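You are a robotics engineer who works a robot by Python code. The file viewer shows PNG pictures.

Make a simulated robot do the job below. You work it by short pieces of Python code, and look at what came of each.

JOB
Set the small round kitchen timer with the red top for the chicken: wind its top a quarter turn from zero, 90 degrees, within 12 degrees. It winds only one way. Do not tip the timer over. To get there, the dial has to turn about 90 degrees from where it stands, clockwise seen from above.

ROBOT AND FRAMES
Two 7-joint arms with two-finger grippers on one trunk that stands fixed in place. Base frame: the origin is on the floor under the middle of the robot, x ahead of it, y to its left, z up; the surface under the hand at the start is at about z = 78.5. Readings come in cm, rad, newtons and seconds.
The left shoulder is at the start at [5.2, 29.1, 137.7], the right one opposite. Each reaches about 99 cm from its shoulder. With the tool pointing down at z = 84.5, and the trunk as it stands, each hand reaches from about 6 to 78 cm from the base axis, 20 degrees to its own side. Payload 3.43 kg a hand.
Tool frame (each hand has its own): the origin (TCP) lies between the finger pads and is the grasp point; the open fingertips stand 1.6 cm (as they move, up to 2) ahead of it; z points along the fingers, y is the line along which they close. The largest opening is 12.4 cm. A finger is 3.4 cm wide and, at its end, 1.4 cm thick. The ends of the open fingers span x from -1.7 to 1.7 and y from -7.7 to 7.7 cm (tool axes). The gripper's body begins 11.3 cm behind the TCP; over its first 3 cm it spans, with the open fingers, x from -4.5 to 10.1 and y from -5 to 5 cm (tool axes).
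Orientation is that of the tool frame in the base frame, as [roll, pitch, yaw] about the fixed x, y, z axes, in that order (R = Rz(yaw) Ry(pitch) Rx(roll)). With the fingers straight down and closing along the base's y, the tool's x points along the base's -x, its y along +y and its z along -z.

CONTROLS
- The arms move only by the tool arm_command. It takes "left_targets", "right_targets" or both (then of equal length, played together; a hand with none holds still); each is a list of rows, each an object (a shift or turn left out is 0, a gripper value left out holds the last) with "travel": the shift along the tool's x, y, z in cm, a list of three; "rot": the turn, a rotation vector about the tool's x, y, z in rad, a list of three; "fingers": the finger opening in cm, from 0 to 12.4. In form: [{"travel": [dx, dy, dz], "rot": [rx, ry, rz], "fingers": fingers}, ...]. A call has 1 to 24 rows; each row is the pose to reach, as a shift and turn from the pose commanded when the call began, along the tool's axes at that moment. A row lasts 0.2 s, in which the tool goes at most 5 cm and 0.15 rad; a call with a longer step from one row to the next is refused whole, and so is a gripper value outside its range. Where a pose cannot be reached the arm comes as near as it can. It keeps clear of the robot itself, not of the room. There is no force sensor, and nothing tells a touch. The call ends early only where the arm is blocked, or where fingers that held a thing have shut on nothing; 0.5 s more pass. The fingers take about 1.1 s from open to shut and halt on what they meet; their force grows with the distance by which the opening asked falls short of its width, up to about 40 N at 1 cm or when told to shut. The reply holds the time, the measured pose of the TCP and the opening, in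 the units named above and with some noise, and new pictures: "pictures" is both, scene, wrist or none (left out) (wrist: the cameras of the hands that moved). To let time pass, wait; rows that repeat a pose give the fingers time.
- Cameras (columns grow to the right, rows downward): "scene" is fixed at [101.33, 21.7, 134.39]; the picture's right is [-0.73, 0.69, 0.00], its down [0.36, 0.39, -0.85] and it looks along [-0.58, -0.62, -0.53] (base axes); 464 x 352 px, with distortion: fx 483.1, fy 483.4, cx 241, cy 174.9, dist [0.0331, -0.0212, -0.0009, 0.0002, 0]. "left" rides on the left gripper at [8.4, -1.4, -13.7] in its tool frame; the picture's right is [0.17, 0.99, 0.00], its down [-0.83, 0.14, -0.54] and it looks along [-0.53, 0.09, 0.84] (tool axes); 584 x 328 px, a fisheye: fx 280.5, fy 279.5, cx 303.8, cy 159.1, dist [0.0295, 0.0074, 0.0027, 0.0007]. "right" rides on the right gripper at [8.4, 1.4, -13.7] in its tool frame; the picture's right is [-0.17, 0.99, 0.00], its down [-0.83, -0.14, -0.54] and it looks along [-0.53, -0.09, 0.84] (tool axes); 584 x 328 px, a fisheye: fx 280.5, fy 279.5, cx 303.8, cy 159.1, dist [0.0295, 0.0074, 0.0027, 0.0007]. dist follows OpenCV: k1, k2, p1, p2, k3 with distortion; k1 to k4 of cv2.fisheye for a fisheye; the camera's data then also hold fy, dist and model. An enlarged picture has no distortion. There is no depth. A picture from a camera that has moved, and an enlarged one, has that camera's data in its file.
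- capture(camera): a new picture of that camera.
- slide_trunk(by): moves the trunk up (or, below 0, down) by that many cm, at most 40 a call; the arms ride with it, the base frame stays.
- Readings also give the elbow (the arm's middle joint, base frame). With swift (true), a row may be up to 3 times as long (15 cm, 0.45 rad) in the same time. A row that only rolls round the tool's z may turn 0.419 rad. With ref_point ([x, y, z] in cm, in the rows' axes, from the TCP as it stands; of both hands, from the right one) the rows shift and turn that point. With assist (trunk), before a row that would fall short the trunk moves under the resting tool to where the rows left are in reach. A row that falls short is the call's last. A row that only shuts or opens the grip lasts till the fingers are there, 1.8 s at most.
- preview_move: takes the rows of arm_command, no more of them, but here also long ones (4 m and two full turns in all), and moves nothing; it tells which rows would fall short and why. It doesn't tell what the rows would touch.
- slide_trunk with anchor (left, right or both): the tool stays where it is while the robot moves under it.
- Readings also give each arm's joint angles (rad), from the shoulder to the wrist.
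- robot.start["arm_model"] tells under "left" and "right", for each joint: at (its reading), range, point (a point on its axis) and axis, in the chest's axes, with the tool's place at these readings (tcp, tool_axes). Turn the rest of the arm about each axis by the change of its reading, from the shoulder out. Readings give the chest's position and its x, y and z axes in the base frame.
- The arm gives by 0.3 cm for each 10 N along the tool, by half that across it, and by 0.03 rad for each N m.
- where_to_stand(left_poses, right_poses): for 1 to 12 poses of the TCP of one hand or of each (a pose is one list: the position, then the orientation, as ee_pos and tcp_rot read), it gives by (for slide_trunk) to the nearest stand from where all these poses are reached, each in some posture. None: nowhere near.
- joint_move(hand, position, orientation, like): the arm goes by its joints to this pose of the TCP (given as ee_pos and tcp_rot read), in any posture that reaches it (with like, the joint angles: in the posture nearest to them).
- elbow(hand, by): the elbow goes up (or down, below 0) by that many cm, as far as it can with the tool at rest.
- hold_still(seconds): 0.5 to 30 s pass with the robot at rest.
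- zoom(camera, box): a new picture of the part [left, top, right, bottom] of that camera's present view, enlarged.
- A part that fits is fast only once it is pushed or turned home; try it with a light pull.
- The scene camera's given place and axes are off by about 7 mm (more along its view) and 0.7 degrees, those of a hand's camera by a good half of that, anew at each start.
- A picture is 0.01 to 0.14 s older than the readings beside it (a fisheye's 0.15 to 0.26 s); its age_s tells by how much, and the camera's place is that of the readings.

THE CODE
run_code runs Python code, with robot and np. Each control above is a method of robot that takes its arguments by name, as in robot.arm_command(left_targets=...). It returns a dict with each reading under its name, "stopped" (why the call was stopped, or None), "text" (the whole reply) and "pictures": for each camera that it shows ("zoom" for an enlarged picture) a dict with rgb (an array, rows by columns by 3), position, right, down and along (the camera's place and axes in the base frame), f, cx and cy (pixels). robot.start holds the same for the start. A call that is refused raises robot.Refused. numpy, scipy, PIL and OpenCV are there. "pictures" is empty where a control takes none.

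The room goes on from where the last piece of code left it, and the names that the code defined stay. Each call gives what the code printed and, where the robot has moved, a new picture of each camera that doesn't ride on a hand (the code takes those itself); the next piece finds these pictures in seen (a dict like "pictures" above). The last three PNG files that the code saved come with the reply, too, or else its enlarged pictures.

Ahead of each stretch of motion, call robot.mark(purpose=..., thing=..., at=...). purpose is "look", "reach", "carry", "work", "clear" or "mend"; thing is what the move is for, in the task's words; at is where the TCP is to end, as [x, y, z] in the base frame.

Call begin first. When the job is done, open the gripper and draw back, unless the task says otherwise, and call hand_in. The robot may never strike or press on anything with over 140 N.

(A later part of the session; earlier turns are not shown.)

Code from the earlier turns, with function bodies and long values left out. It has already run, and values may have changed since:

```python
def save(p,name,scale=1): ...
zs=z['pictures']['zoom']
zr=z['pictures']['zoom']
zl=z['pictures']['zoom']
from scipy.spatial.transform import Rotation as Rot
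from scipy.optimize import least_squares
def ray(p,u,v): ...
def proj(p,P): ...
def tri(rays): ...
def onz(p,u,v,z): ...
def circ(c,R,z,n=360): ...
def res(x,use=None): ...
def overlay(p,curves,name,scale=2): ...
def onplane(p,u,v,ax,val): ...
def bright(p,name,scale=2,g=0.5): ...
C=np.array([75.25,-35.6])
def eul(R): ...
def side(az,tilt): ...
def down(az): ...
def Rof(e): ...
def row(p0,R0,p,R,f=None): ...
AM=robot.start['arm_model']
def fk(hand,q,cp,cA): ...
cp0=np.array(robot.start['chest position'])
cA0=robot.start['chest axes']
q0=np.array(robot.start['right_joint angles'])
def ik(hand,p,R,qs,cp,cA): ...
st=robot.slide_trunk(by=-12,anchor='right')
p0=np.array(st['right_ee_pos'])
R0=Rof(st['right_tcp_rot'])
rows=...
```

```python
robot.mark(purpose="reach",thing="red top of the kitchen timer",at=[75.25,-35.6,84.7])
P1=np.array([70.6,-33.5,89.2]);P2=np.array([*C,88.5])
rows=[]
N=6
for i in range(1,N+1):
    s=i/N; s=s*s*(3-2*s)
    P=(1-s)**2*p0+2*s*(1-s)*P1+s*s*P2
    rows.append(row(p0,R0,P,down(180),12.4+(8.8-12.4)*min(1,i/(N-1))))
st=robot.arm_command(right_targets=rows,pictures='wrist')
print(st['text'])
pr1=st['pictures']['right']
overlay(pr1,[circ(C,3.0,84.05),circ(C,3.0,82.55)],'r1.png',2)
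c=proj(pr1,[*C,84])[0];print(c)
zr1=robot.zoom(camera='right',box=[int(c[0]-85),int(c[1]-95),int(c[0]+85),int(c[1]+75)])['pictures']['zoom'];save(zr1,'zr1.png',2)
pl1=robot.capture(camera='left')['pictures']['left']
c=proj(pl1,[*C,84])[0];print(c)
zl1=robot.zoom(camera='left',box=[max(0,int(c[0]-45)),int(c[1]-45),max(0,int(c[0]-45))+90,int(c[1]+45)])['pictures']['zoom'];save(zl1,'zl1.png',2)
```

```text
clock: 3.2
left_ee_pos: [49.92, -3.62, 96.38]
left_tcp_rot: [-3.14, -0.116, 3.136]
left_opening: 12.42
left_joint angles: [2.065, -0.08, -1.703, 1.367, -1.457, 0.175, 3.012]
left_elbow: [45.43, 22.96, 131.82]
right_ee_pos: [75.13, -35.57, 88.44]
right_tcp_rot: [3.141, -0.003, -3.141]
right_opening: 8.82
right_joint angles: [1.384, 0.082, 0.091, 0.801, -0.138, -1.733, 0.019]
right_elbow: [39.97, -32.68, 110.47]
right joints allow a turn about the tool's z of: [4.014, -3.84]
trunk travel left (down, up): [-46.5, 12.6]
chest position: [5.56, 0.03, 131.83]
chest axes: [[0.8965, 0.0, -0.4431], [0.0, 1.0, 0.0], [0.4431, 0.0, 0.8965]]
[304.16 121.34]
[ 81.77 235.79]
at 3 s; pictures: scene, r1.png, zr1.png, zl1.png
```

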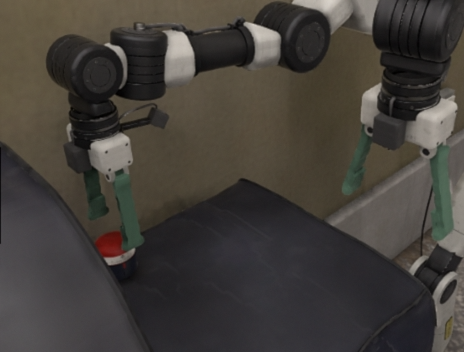

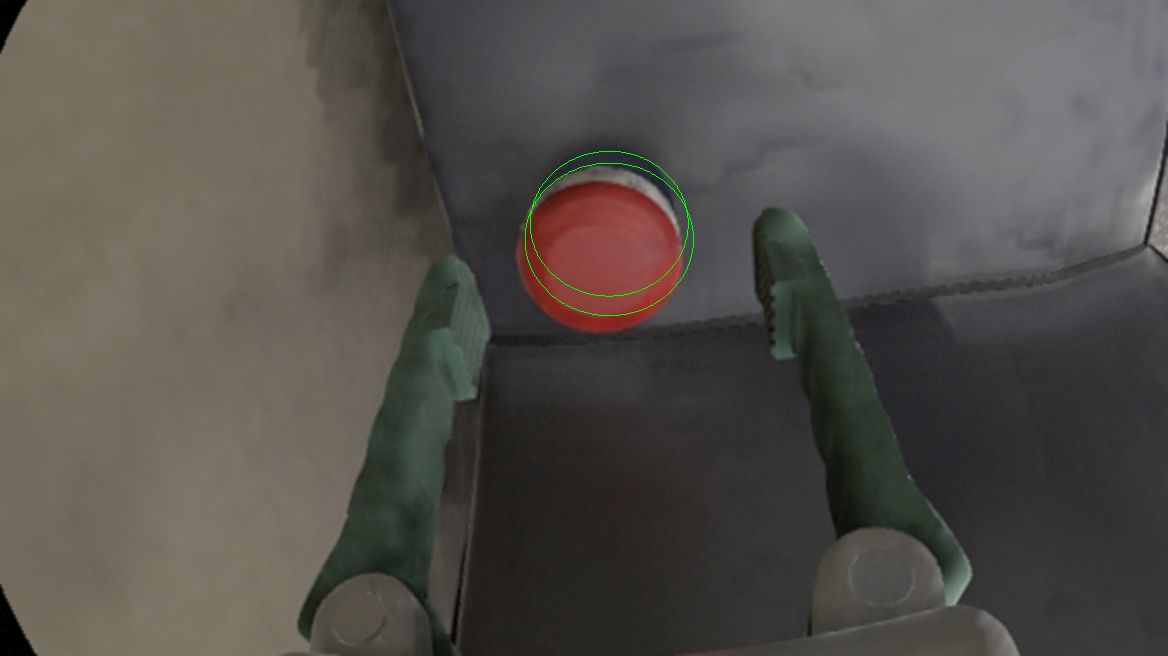

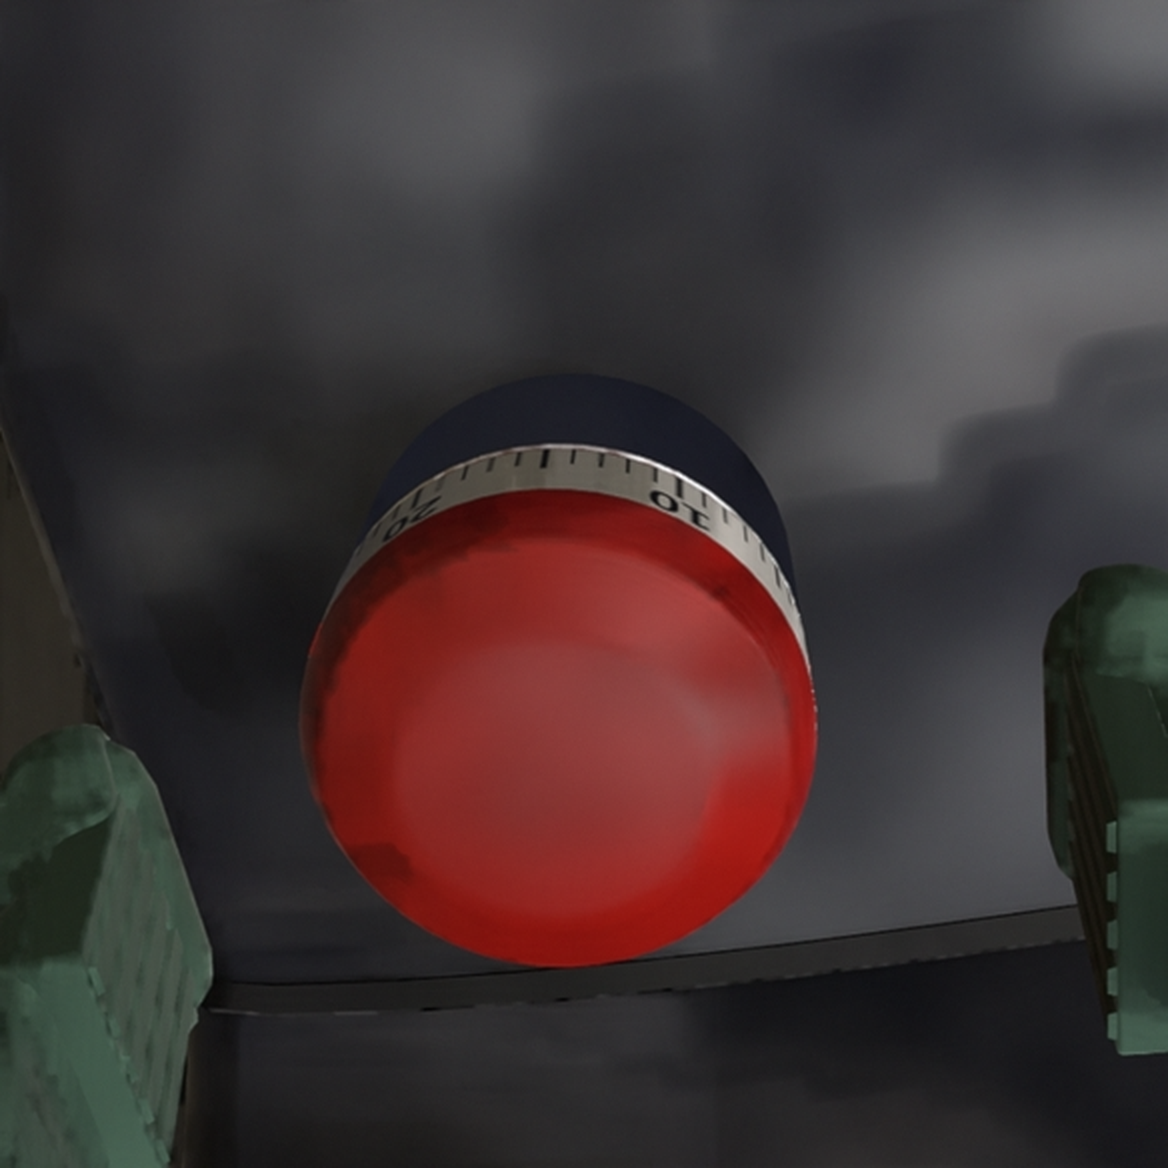

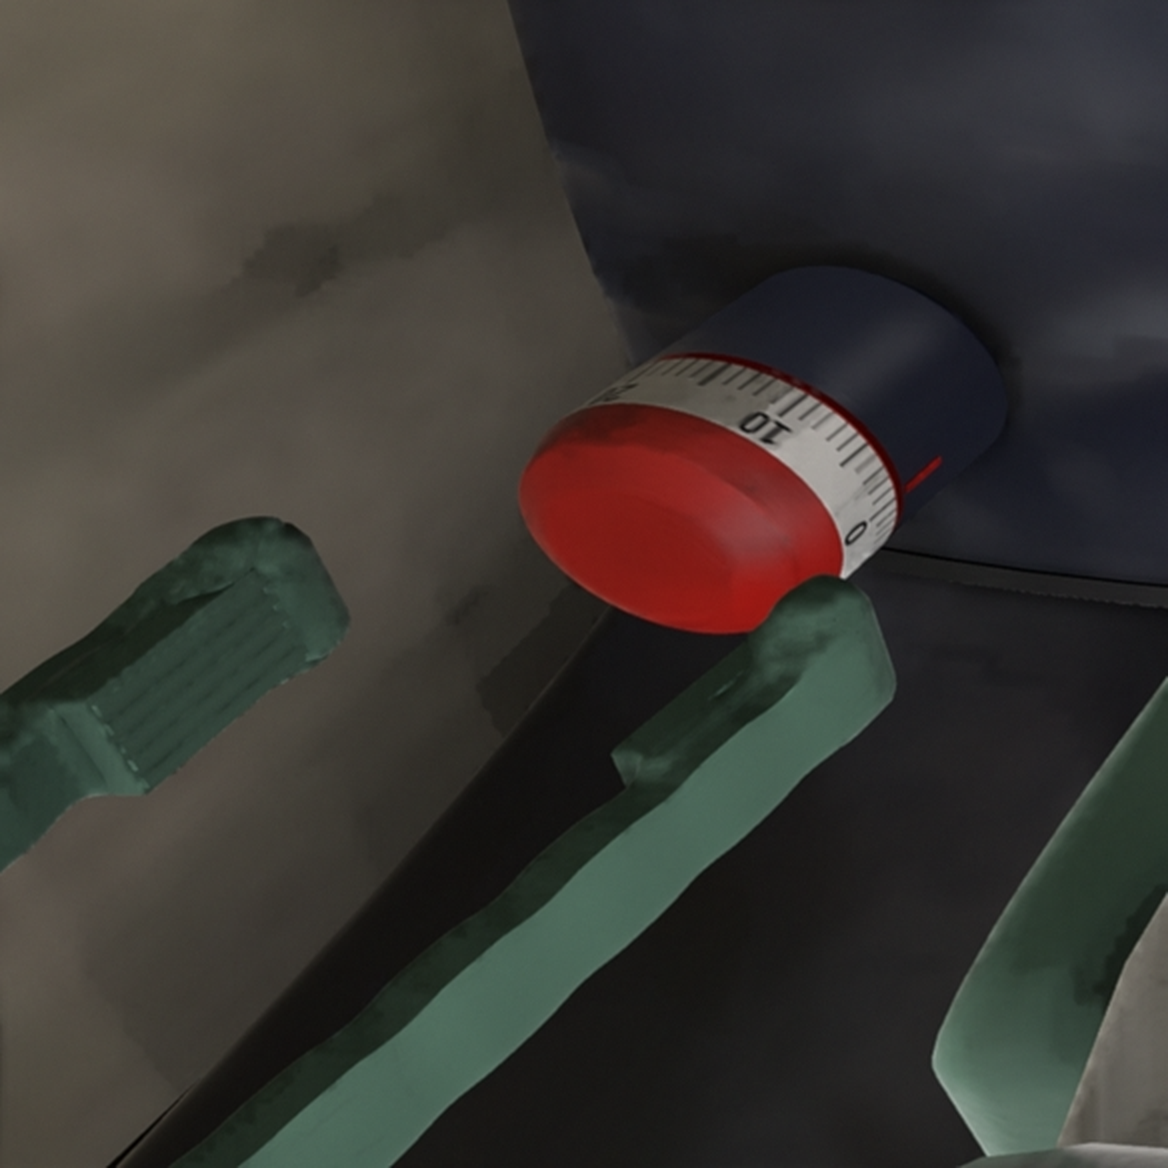

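```python
zs1=robot.zoom(camera='scene',box=[60,185,186,281])['pictures']['zoom'];bright(zs1,'zs1.png',3,0.7)
zr2=robot.zoom(camera='right',box=[195,50,425,280])['pictures']['zoom'];bright(zr2,'zr2.png',2,0.6)
bright(zl1,'zl1.png',2,0.6)
st1=st
for p in (zs1,zr2,zr1,zl1,pr1,pl1): print({k:v for k,v in p.items() if k!='rgb'},p['rgb'].shape)
```

```text
{'position': array([101.33,  21.7 , 134.39]), 'right': array([-0.73,  0.69,  0.  ]), 'down': array([ 0.36,  0.39, -0.85]), 'along': array([-0.58, -0.62, -0.53]), 'f': 1786.6, 'cx': 666.9, 'cy': -37.3, 'age_s': 0.073} (354, 464, 3)
{'position': array([ 67.01, -34.25, 102.18]), 'right': array([0.17, 0.99, 0.  ]), 'down': array([ 0.83, -0.14,  0.54]), 'along': array([ 0.53, -0.09, -0.84]), 'f': 632.1, 'cx': 274.3, 'cy': 275.1, 'age_s': 0.229} (584, 584, 3)
{'position': array([ 67.01, -34.25, 102.18]), 'right': array([0.17, 0.99, 0.  ]), 'down': array([ 0.83, -0.14,  0.54]), 'along': array([ 0.53, -0.09, -0.84]), 'f': 870.3, 'cx': 291.0, 'cy': 461.9, 'age_s': 0.229} (584, 584, 3)
{'position': array([ 43.18,  -5.07, 110.92]), 'right': array([-0.16,  0.99,  0.02]), 'down': array([0.89, 0.14, 0.44]), 'along': array([ 0.43,  0.09, -0.9 ]), 'f': 817.5, 'cx': 1176.9, 'cy': -26.5, 'age_s': 0.238} (584, 584, 3)
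{'position': array([ 67.01, -34.25, 102.18]), 'right': array([0.17, 0.99, 0.  ]), 'down': array([ 0.83, -0.14,  0.54]), 'along': array([ 0.53, -0.09, -0.84]), 'f': 280.5, 'cx': 303.8, 'cy': 159.1, 'fy': 279.5, 'dist': array([0.03, 0.01, 0.  , 0.  ]), 'model': 'fisheye', 'age_s': 0.229} (328, 584, 3)
{'position': array([ 43.18,  -5.07, 110.92]), 'right': array([-0.16,  0.99,  0.02]), 'down': array([0.89, 0.14, 0.44]), 'along': array([ 0.43,  0.09, -0.9 ]), 'f': 280.5, 'cx': 303.8, 'cy': 159.1, 'fy': 279.5, 'dist': array([0.03, 0.01, 0.  , 0.  ]), 'model': 'fisheye', 'age_s': 0.238} (328, 584, 3)
at 3 s; pictures: zs1.png, zr2.png, zl1.png
```

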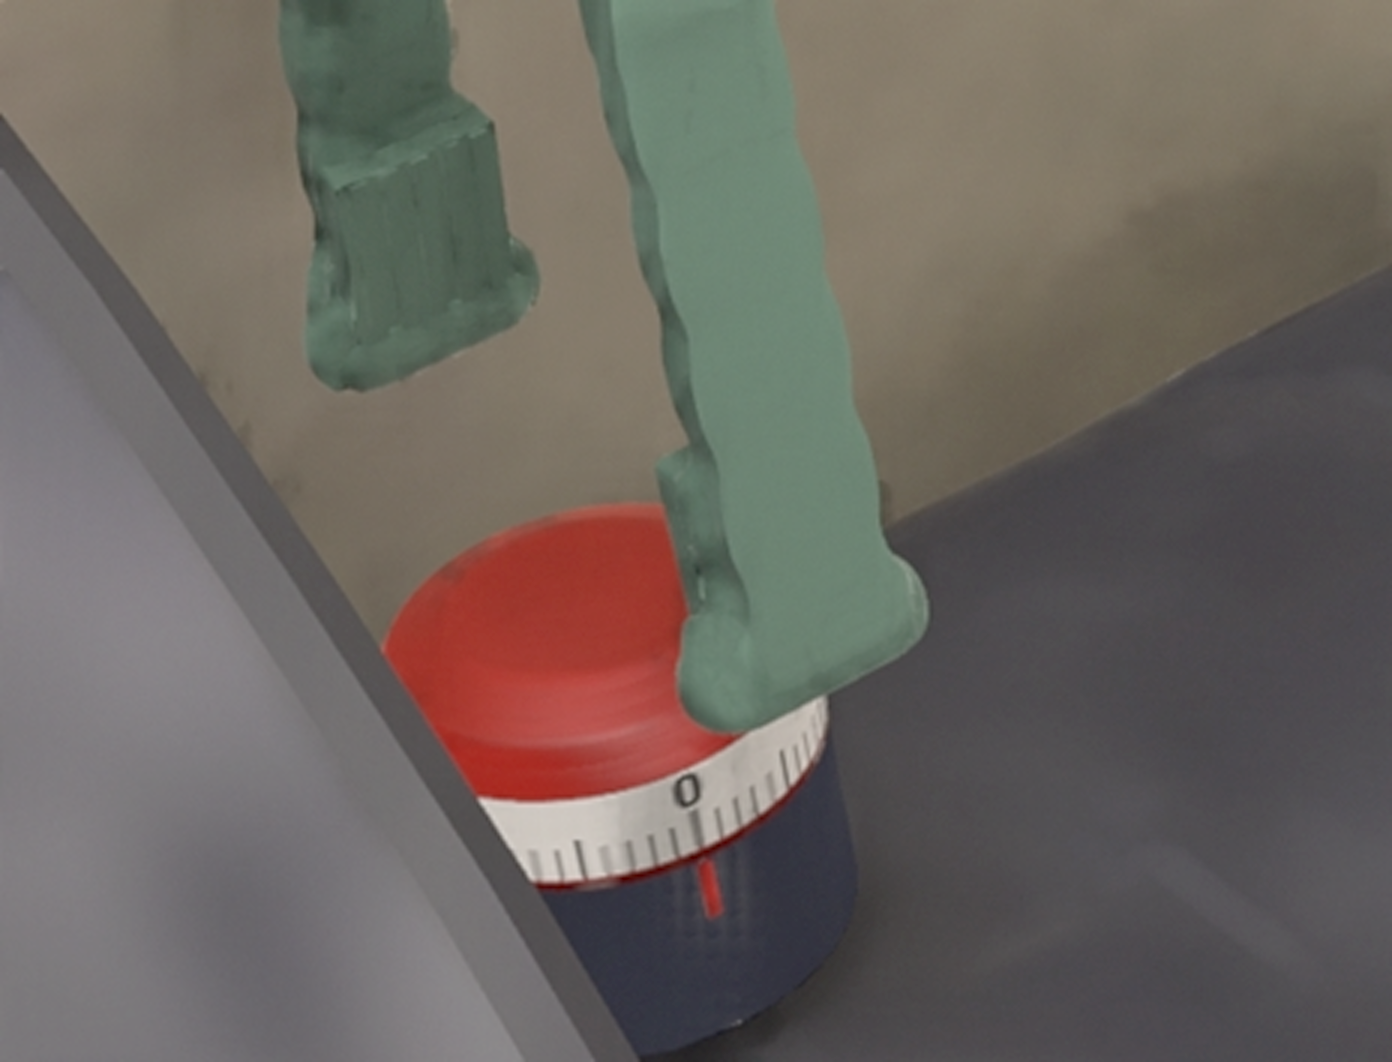

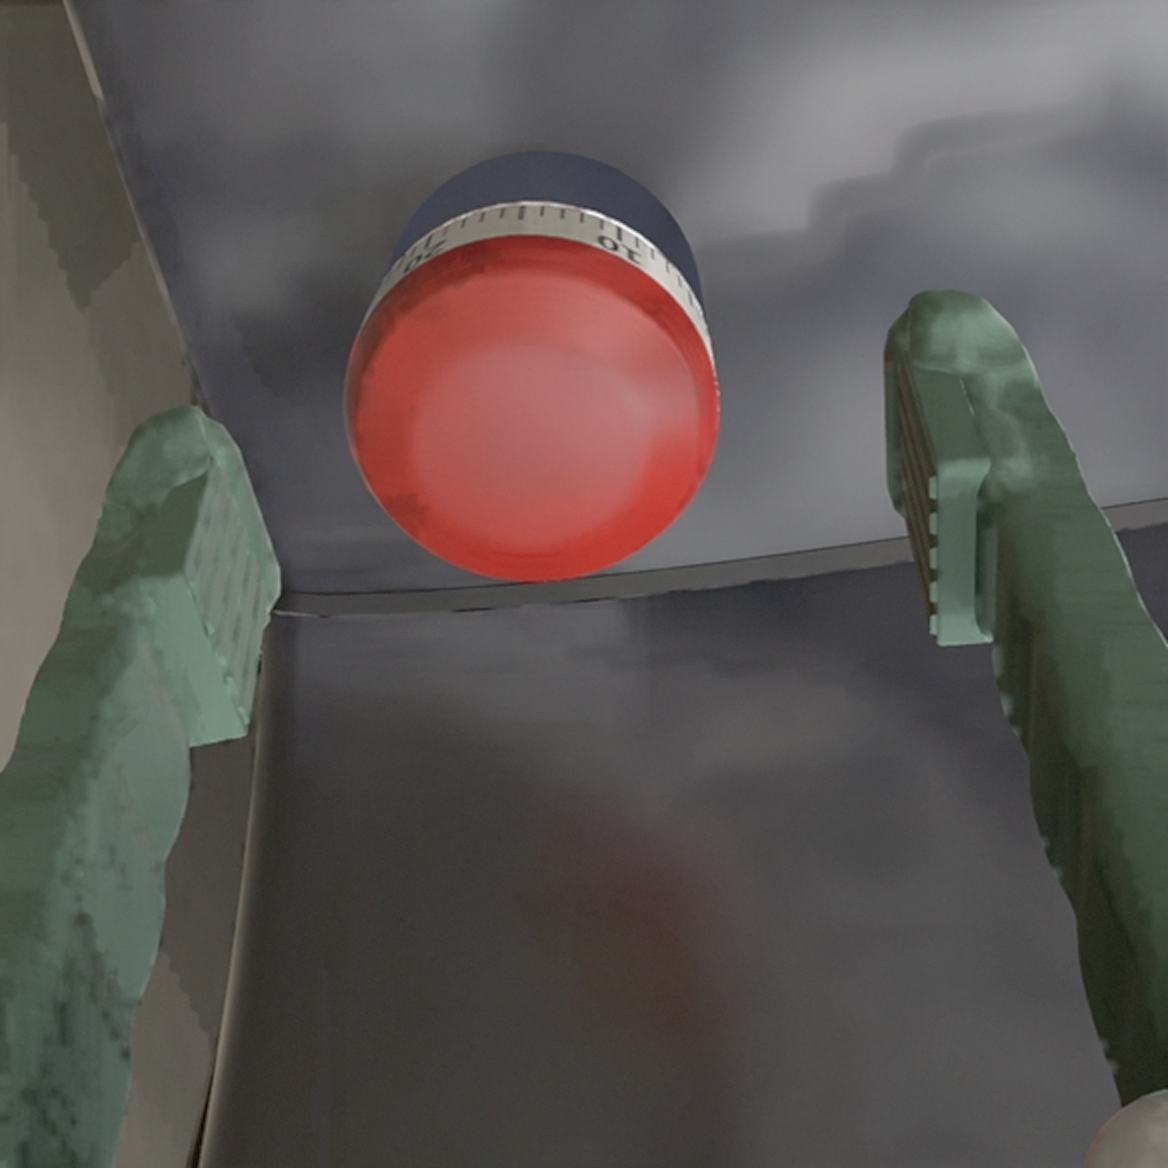

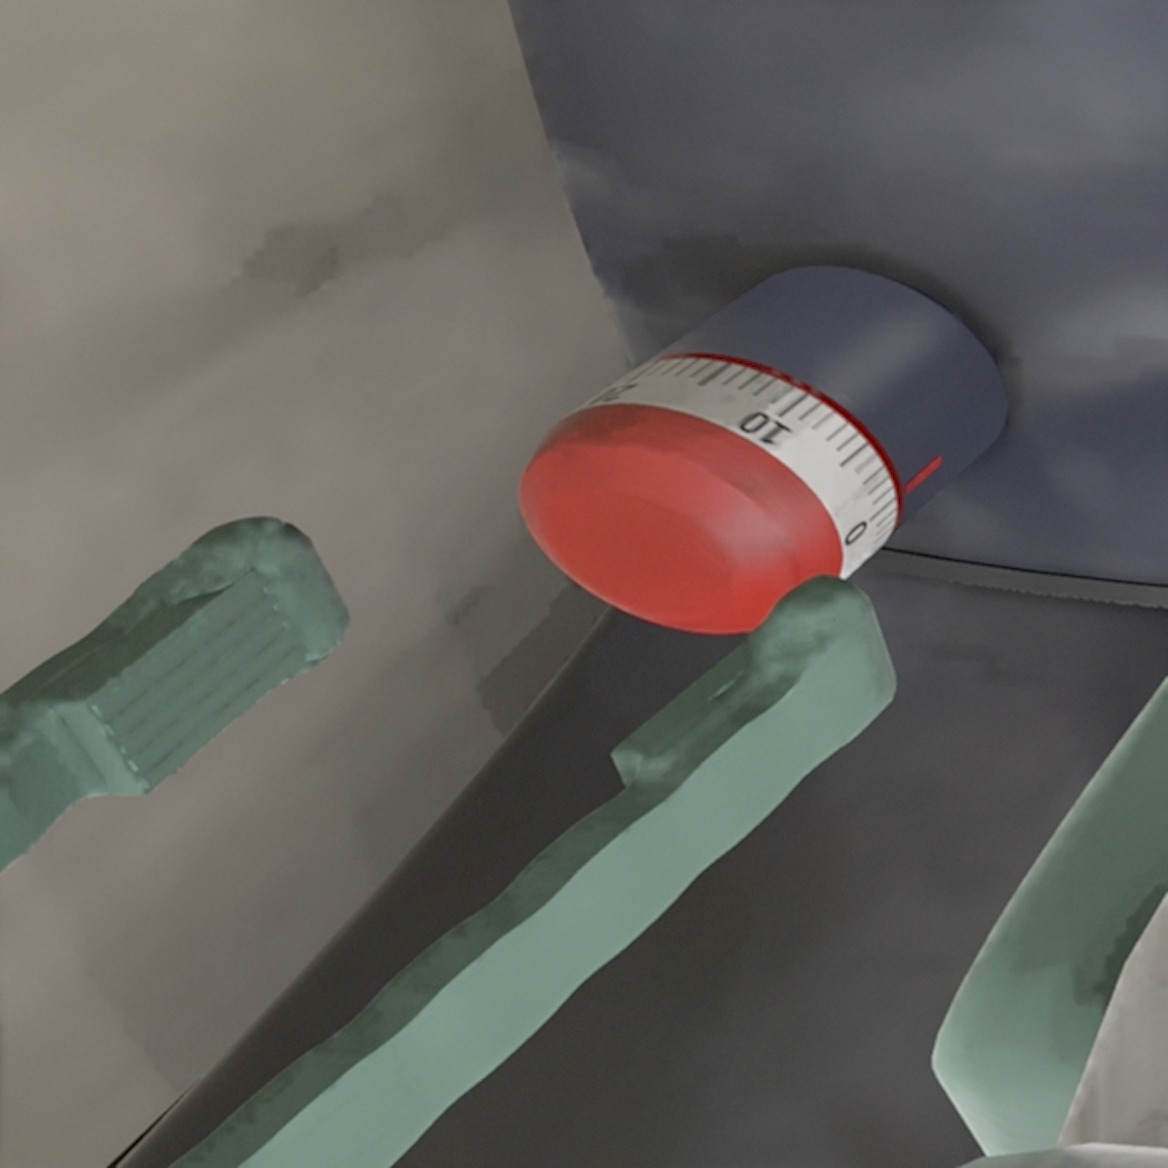

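```python
def px(p,s): return (np.array(p,float)+0.5)/s-0.5
views={'zr':(zr,'R',0,2),'zl':(zl,'L',1,2),'zs':(zs,'S',None,1),'zr1':(zr1,'R',2,2),'zr2':(zr2,'R',2,2),'zl1':(zl1,'L',3,2),'zs1':(zs1,'S',None,3)}
ticks=[('zr',15,(518,340)),('zr',10,(704,376)),('zr',5,(853,483)),
('zl',15,(609,426)),('zl',10,(716,470)),('zl',5,(800,555)),
('zr1',15,(546,449)),('zr1',10,(679,476)),('zr1',20,(420,490)),('zr1',5,(775,565)),
('zl1',15,(727,364)),('zl1',10,(802,394)),('zl1',5,(864,447)),
('zs1',0,(701,846)),('zs1',-5,(585,879)),('zs1',5,(789,786))]
pads=[('zr2',0,-1,-1,(182,572)),('zs1',0,-1,-1,(494,122)),('zl1',0,-1,-1,(88,700)),
('zr2',0,1,-1,(248,735)),('zs1',0,1,-1,(332,192)),('zl1',0,1,-1,(148,793)),
('zr2',0,-1,1,(934,470)),('zl1',0,-1,1,(611,755)),('zr2',0,1,1,(936,643)),('zs1',0,1,1,(657,465)),
('zr2',1,-1,-1,(211,455)),('zl1',1,-1,-1,(252,570)),('zs1',1,-1,-1,(516,278)),('zs1',1,1,-1,(357,345)),('zl1',1,1,-1,(306,660)),('zr2',1,-1,1,(906,352))]
edges=[('zr','bt',[(352,455),(420,438),(500,433),(600,447),(700,481),(780,531),(850,604),(890,680)]),
('zl','bt',[(420,477),(480,468),(560,479),(640,514),(710,569),(760,636),(784,700)]),
('zr1','bt',[(350,585),(400,540),(470,503),(550,489),(640,503),(720,547),(780,610)]),
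('zl1','bt',[(590,406),(640,404),(710,419),(780,455),(825,505),(843,560)]),
('zs1','bt',[(485,798),(560,801),(640,785),(710,758)]),
('zr','b0',[(480,186),(560,159),(640,153),(720,167),(800,203),(880,261),(940,340)]),
('zl','b0',[(660,318),(720,313),(800,334),(880,385),(940,455),(965,530)]),
('zr1','b0',[(420,437),(490,388),(570,374),(650,387),(730,441)]),
('zl1','b0',[(800,269),(850,267),(920,292),(980,345),(1007,400)]),
('zs1','b0',[(660,1050),(740,1017),(810,972),(850,920)])]
T1=np.array(st1['right_ee_pos'])
def cam(n,x):
    p,c,k,s=views[n]; o=14+6*'RLS'.index(c)
    A=np.stack([p['right'],p['down'],p['along']],1)
    pos=p['position']+A@x[o:o+3]; A=A@Rot.from_rotvec(x[o+3:o+6]).as_matrix()
    if k is not None:
        pos=pos+x[32+6*k:35+6*k]; A=A@Rot.from_rotvec(x[35+6*k:38+6*k]).as_matrix()
    q=dict(p);q.update(position=pos,right=A[:,0],down=A[:,1],along=A[:,2]);return q,s
def rs(x):
    cx,cy,R,zbt,zbb,zb0,Rb,a0=x[:8];o=[]
    for n,m,u in ticks:
        q,s=cam(n,x);a=a0+np.radians(6*m)
        o+=list((proj(q,[cx+R*np.cos(a),cy+R*np.sin(a),zbb])[0]-px(u,s))*s/2.5)
    for n,e,sx,sy,u in pads:
        q,s=cam(n,x);a,b,c=x[8+3*e:11+3*e]
        o+=list((proj(q,T1+[sx*a,sy*b,c])[0]-px(u,s))*s/(4+3*e))
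    for n,k,us in edges:
        q,s=cam(n,x);z,r=(zbt,R) if k=='bt' else (zb0,Rb)
        for u in us: o.append((np.linalg.norm(onz(q,*px(u,s),z)[:2]-[cx,cy])-r)/0.05)
    for i,(sp,sr) in enumerate([(0.3,0.006),(0.3,0.006),(0.6,0.01)]):
        o+=list(x[14+6*i:17+6*i]/sp)+list(x[17+6*i:20+6*i]/sr)
    for k in range(4): o+=list(x[32+6*k:35+6*k]/0.15)+list(x[35+6*k:38+6*k]/0.003)
    return np.array(o)
x0=np.r_[75.3,-35.6,3,84,82.5,78.8,3,np.radians(85),1.2,3.8,2.2,1.2,4.3,-0.8,np.zeros(42)]
f=least_squares(rs,x0,x_scale='jac');xb=f.x
sd=np.sqrt(np.diag(np.linalg.inv(f.jac.T@f.jac)))
print(xb[:14],np.degrees(xb[7]));print(sd[:14]);print(f.cost,len(f.fun),np.abs(f.fun).max())
np.set_printoptions(precision=3);print(xb[14:].reshape(-1,6));np.set_printoptions(precision=2)
```

```text
[ 75.69 -36.21   3.13  83.39  81.96  78.53   3.14   1.46   1.26   4.34
   1.67   1.3    4.73  -1.27] 83.60166858697949
[0.04 0.04 0.02 0.3  0.31 0.33 0.04 0.01 0.02 0.04 0.28 0.05 0.07 0.3 ]
48.229816573788014 165 2.0140824755992806
[[ 0.031  0.006 -0.341  0.009 -0.01  -0.006]
 [ 0.265  0.107  0.292  0.012 -0.007 -0.009]
 [ 0.285  0.334  0.302 -0.007 -0.009  0.017]
 [ 0.142  0.001 -0.048 -0.    -0.001 -0.002]
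 [ 0.064  0.021 -0.02   0.001 -0.001 -0.002]
 [-0.184  0.013  0.121  0.003 -0.001  0.001]
 [-0.017  0.055 -0.026  0.002 -0.    -0.   ]]
at 3 s; pictures: none, as the robot has not moved
```

```python
robot.mark(purpose="reach",thing="red top of the kitchen timer",at=[75.7,-36.2,84.15])
Rc=down(180);O=np.zeros(3)
d=np.array([xb[0]-T1[0],xb[1]-T1[1],-4.3])
rows=[row(O,Rc,d*[a,a,b],Rc,f) for a,b,f in [(0.5,0.15,8.8),(0.9,0.5,8.4),(1,0.85,8.0),(1,1,7.6)]]
st=robot.arm_command(right_targets=rows)
print(st['text']);st2=st
zs2=robot.zoom(camera='scene',box=[65,200,175,284])['pictures']['zoom'];bright(zs2,'zs2.png',3,0.7)
zr3=robot.zoom(camera='right',box=[195,50,425,280])['pictures']['zoom'];bright(zr3,'zr3.png',2,0.6)
zl2=robot.zoom(camera='left',box=[46,195,126,275])['pictures']['zoom'];bright(zl2,'zl2.png',2,0.6)
```

```text
clock: 4.4
left_ee_pos: [49.91, -3.62, 96.38]
left_tcp_rot: [-3.14, -0.116, 3.136]
left_opening: 12.42
left_joint angles: [2.065, -0.079, -1.703, 1.367, -1.457, 0.175, 3.012]
left_elbow: [45.43, 22.96, 131.82]
right_ee_pos: [75.87, -36.23, 83.96]
right_tcp_rot: [-3.141, -0.007, -3.141]
right_opening: 7.58
right_joint angles: [1.426, 0.098, 0.068, 0.597, -0.124, -1.574, 0.005]
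right_elbow: [40.7, -33.03, 111.73]
right joints allow a turn about the tool's z of: [3.665, -3.491]
trunk travel left (down, up): [-46.5, 12.6]
chest position: [5.55, 0.03, 131.83]
chest axes: [[0.8965, 0.0, -0.443], [0.0, 1.0, 0.0], [0.443, 0.0, 0.8965]]
at 4 s; pictures: scene, zs2.png, zr3.png, zl2.png
```

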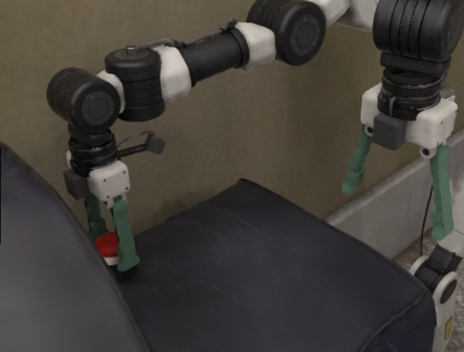

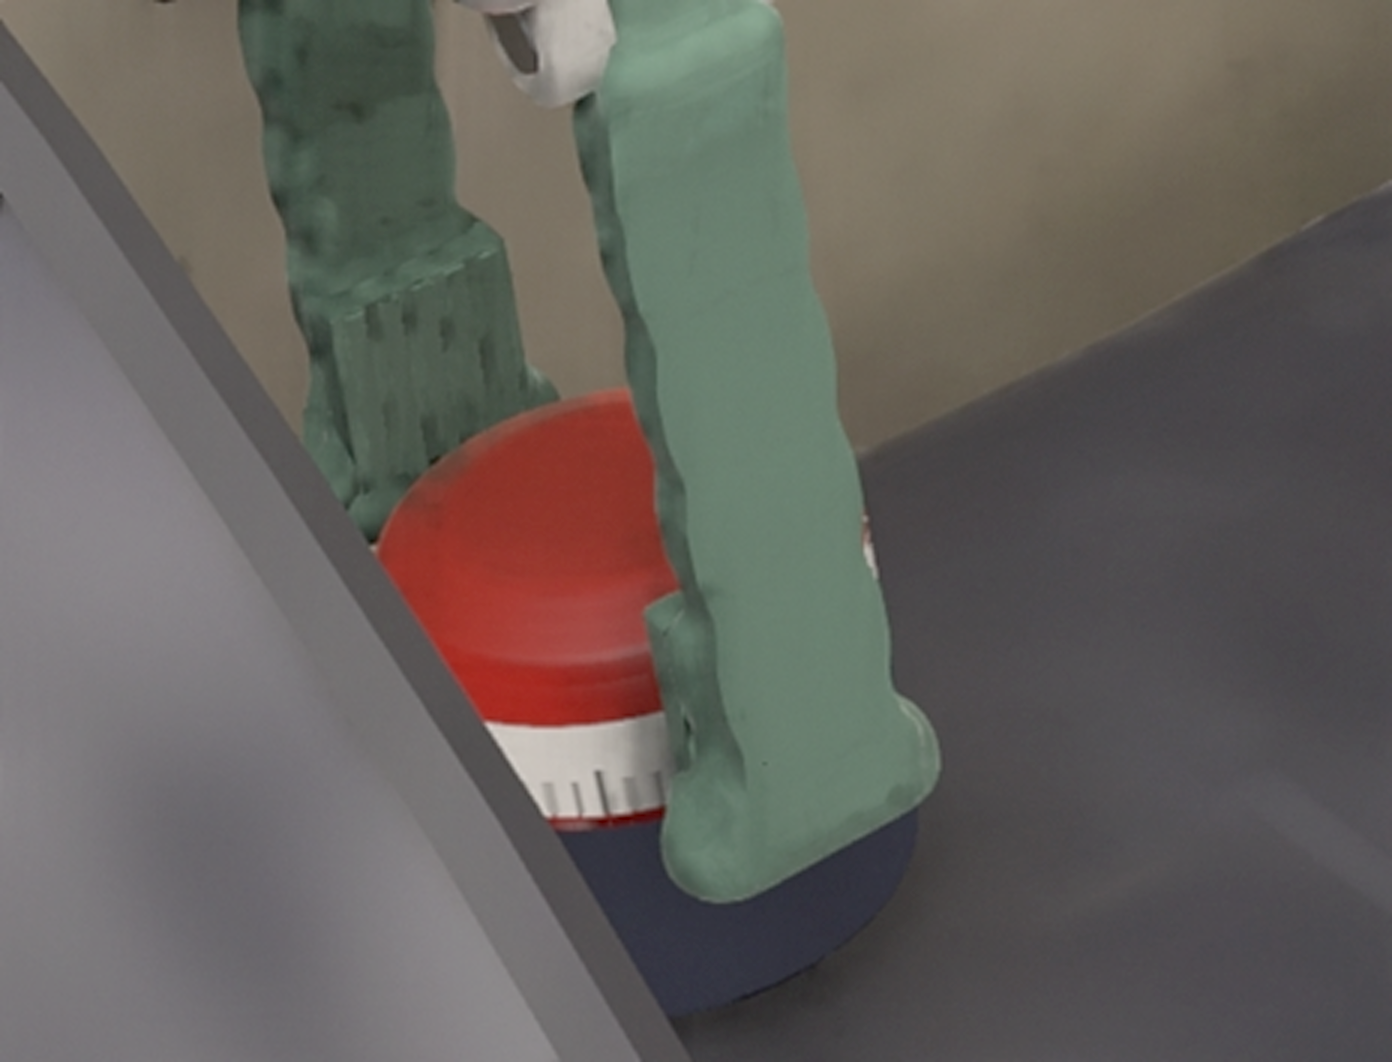

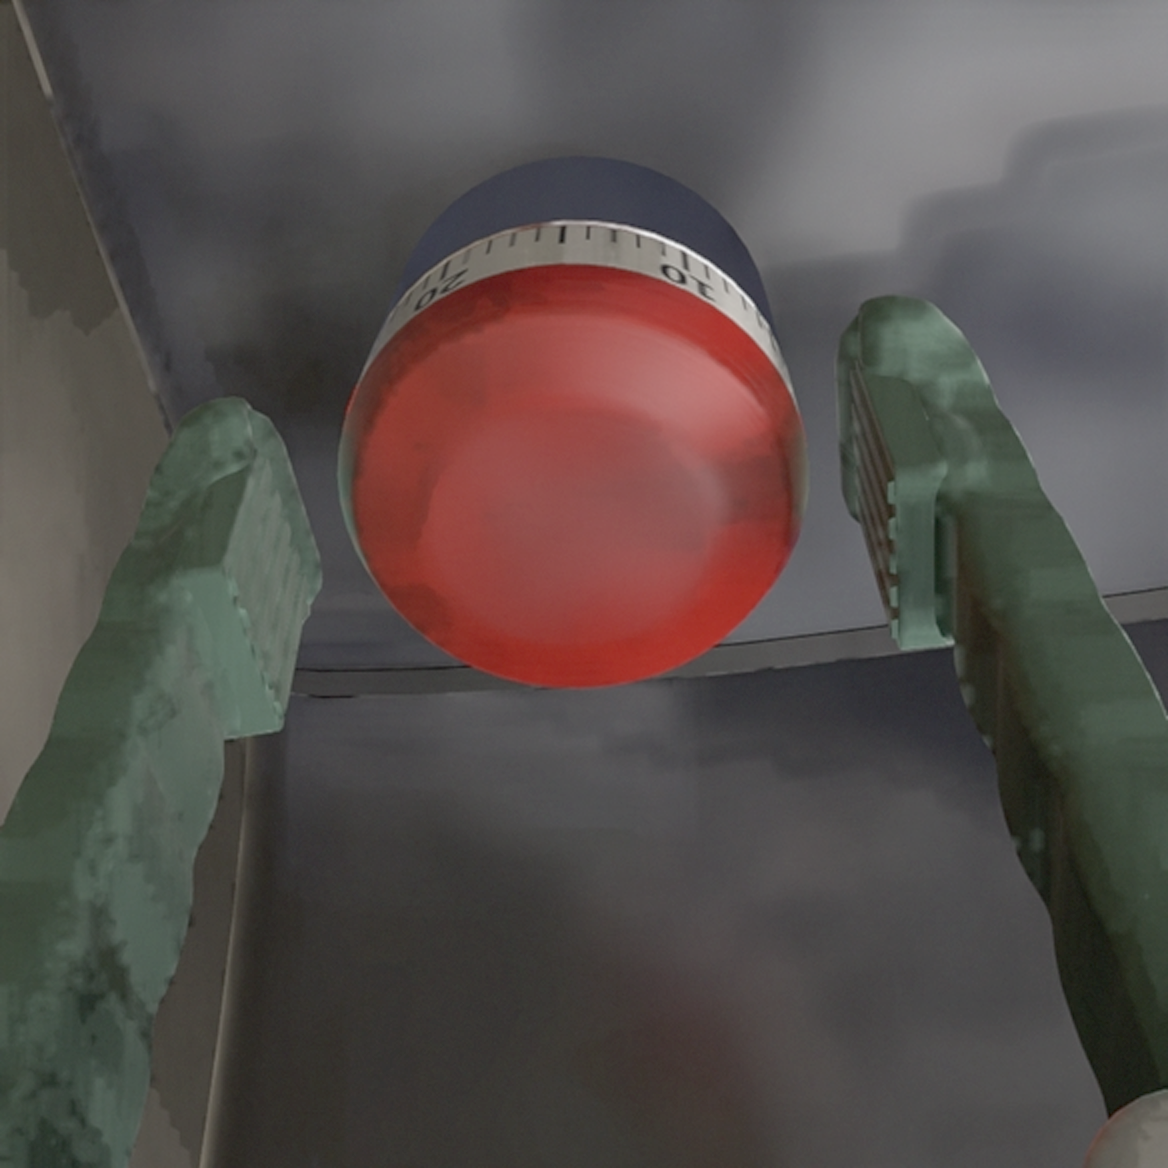

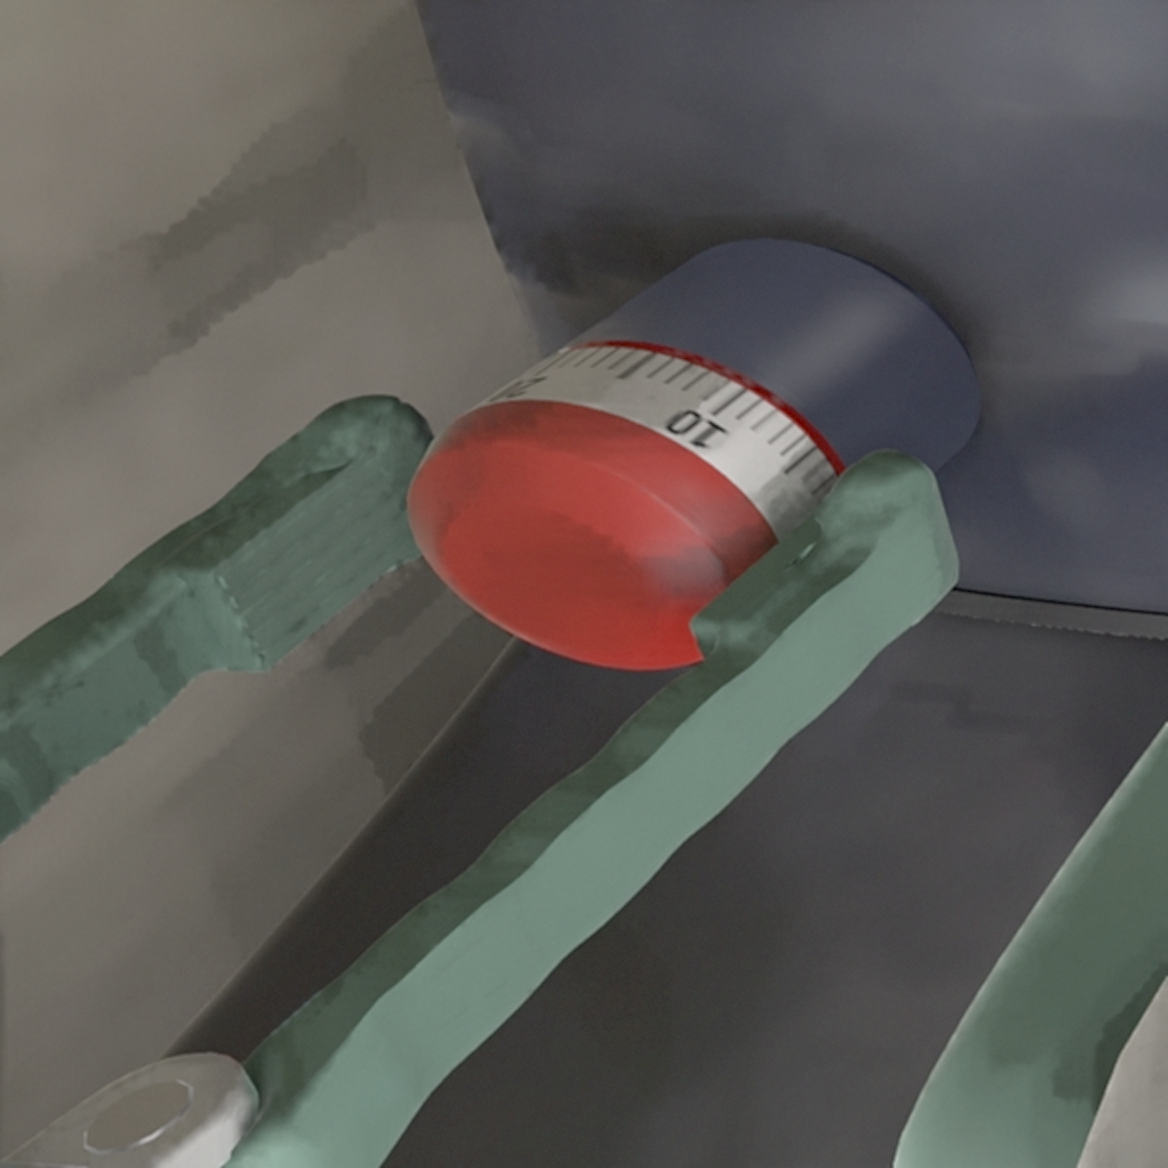

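```python
views.update({'zs2':(zs2,'S',None,3),'zl2':(zl2,'L',3,2),'zr3':(zr3,'R',None,2)})
pad2=[('zs2',-1,-1,(505,247)),('zs2',1,-1,(332,322)),('zs2',1,1,(644,610)),('zl2',-1,-1,(213,570)),('zl2',1,-1,(268,669)),('zl2',-1,1,(689,622))]
def r2(y):
    o=[]
    for n,sx,sy,u in pad2:
        q,s=cam(n,xb);o+=list((proj(q,y[:3]+[sx*xb[8],sy*y[3],xb[10]-0.1])[0]-px(u,s))*s)
    return o
g=least_squares(r2,[75.7,-36.2,84,3.8]);print(g.x,np.abs(g.fun).max())
T=g.x[:3]
for n in ('zs2','zl2'):
    q,s=cam(n,xb)
    cs=[circ(xb[:2],xb[2],xb[4]-0.13)]
    for sx in (-1.5,1.5):
        a=np.linspace(0,2*np.pi,40)
        cs.append(T+np.stack([np.full(40,sx),4.55+0.65*np.cos(a),-2.0+0.65+0.65*np.sin(a)],1))
    overlay(q,cs,n+'o.png',s)
```

```text
[ 75.86 -36.21  84.31   3.82] 11.703068828208785
at 4 s; pictures: zs2o.png, zl2o.png
```

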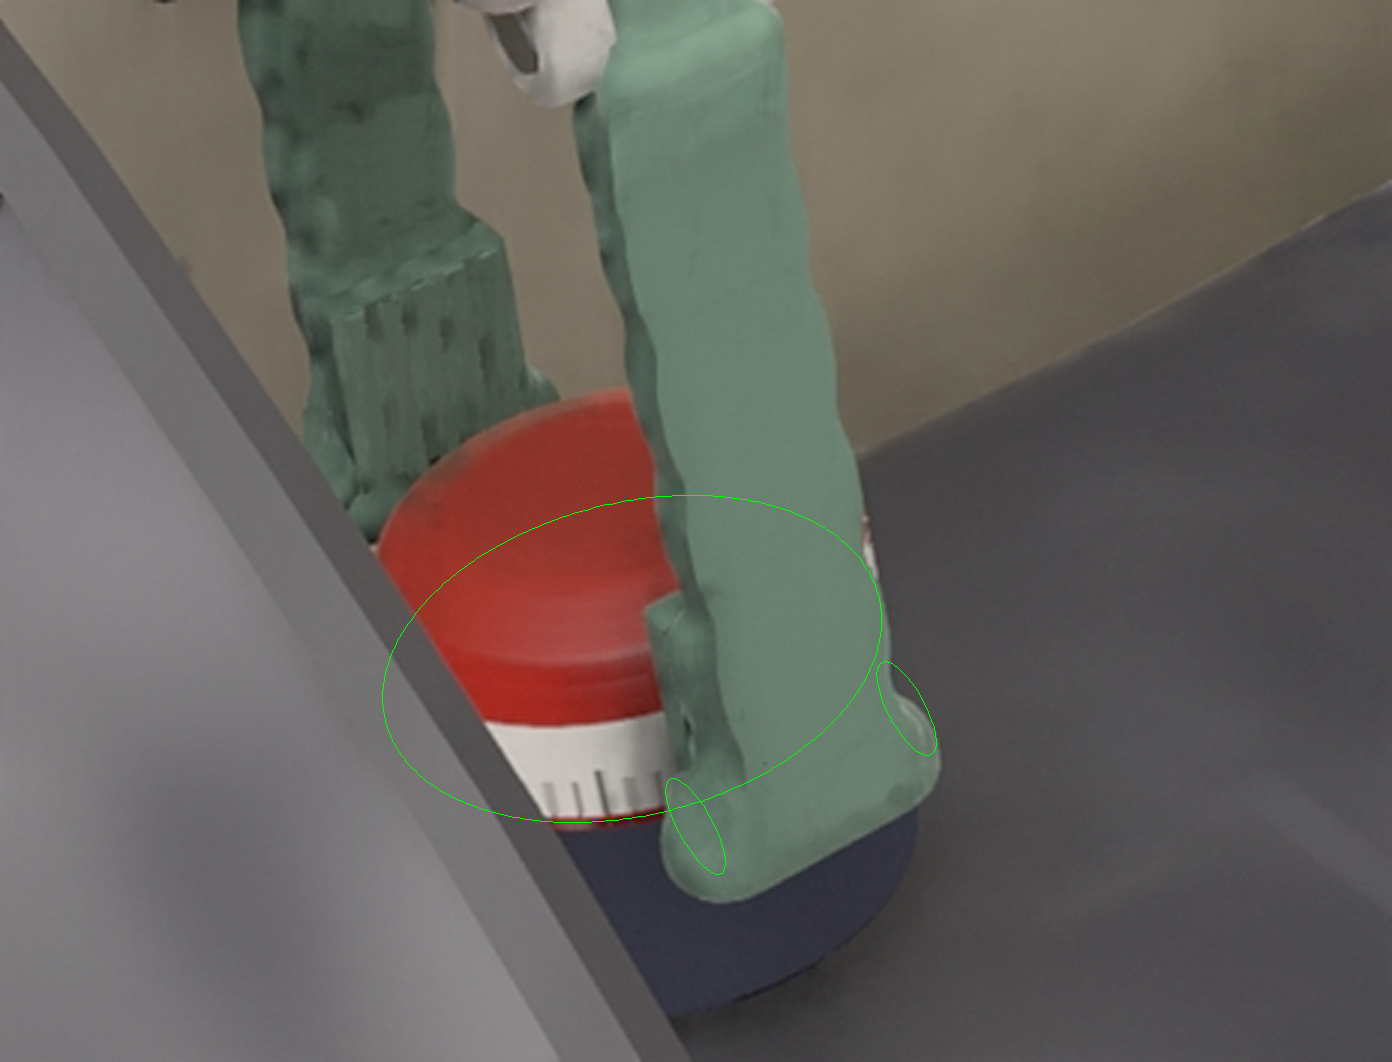

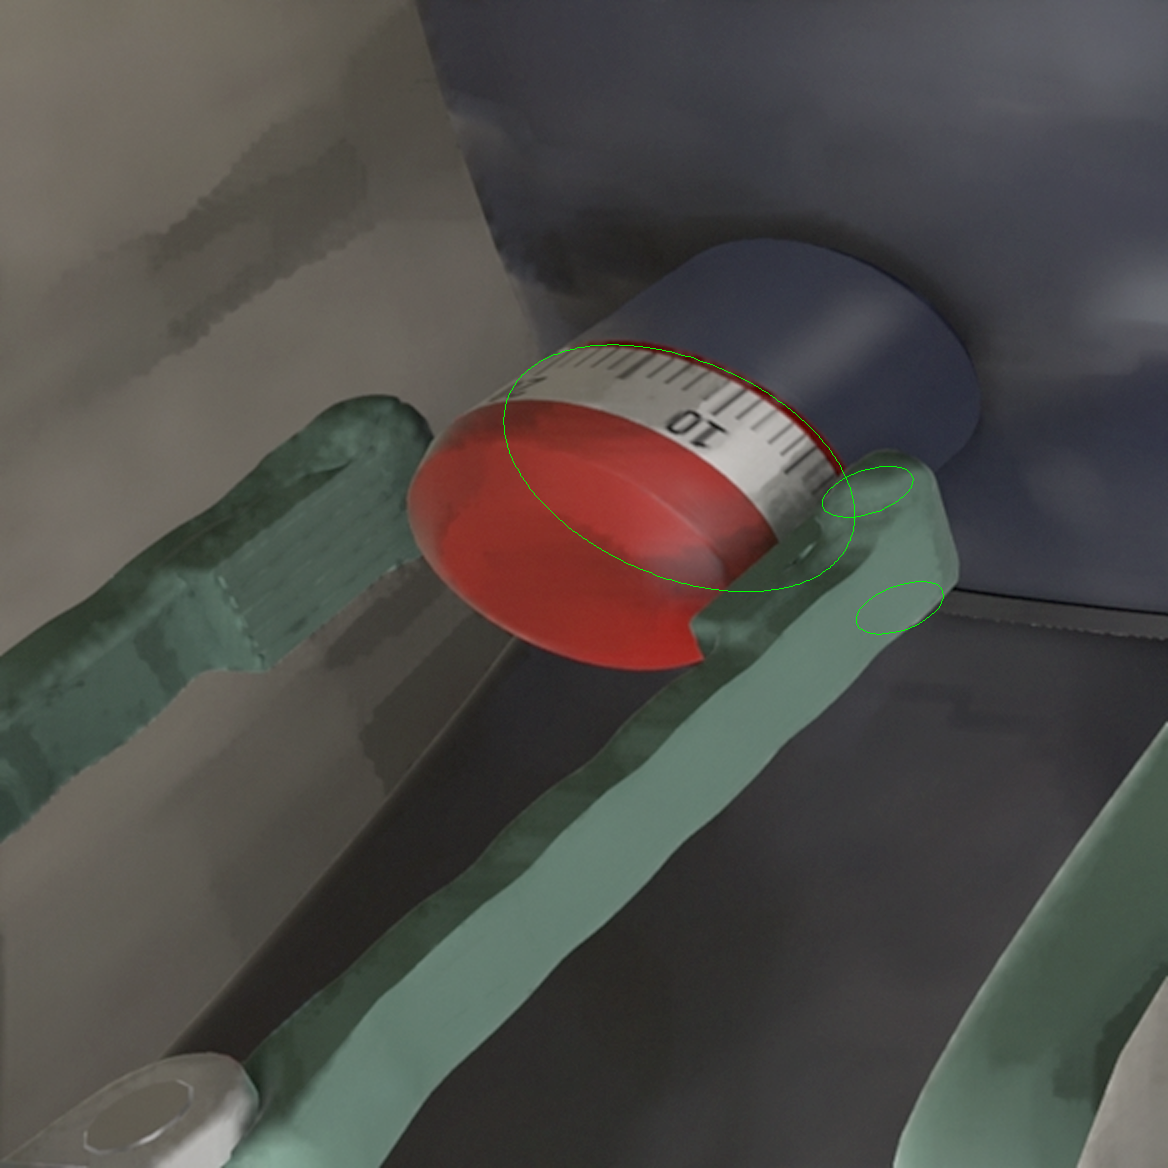

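```python
d=np.array([-0.15,0,0.1])
st=robot.arm_command(right_targets=[row(O,Rc,d,Rc,6.8),row(O,Rc,d,Rc,4.8)])
print(st['right_ee_pos'],st['right_tcp_rot'],st['right_opening'],st['stopped'])
if 5.7<st['right_opening']<6.6 and not st['stopped']:
    robot.mark(purpose="work",thing="red top of the kitchen timer",at=[75.7,-36.2,84.1])
    rows=[{'travel':[0,0,dz],'rot':[0,0,float(np.radians(a))]} for dz,a in [(0.3,0),(0.48,0.5),(0.48,5),(0.48,12.5),(0.48,20.5),(0.48,28.5),(0.48,35)]]
    st=robot.arm_command(right_targets=rows)
    print(st['text'])
zs3=robot.zoom(camera='scene',box=[65,200,175,284])['pictures']['zoom'];bright(zs3,'zs3.png',3,0.7)
zr4=robot.zoom(camera='right',box=[195,50,425,280])['pictures']['zoom'];bright(zr4,'zr4.png',2,0.6)
zl3=robot.zoom(camera='left',box=[46,195,126,275])['pictures']['zoom'];bright(zl3,'zl3.png',2,0.6)
```

```text
[75.78, -36.29, 84.16] [3.139, -0.006, 3.14] 6.18 None
clock: 6.9
left_ee_pos: [49.78, -3.61, 96.38]
left_tcp_rot: [-3.14, -0.114, 3.136]
left_opening: 12.42
left_joint angles: [2.065, -0.08, -1.703, 1.367, -1.457, 0.175, 3.012]
left_elbow: [45.43, 22.96, 131.82]
right_ee_pos: [75.49, -36.35, 84.18]
right_tcp_rot: [-3.139, -0.004, 2.535]
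right_opening: 6.18
right_joint angles: [1.422, 0.072, 0.049, 0.609, 0.171, -1.581, 0.349]
right_elbow: [40.81, -31.98, 111.9]
right joints allow a turn about the tool's z of: [3.142, -4.189]
trunk travel left (down, up): [-46.5, 12.6]
chest position: [5.37, 0.07, 131.81]
chest axes: [[0.8969, -0.0002, -0.4422], [0.0, 1.0, -0.0004], [0.4422, 0.0003, 0.8969]]
at 7 s; pictures: scene, zs3.png, zr4.png, zl3.png
```

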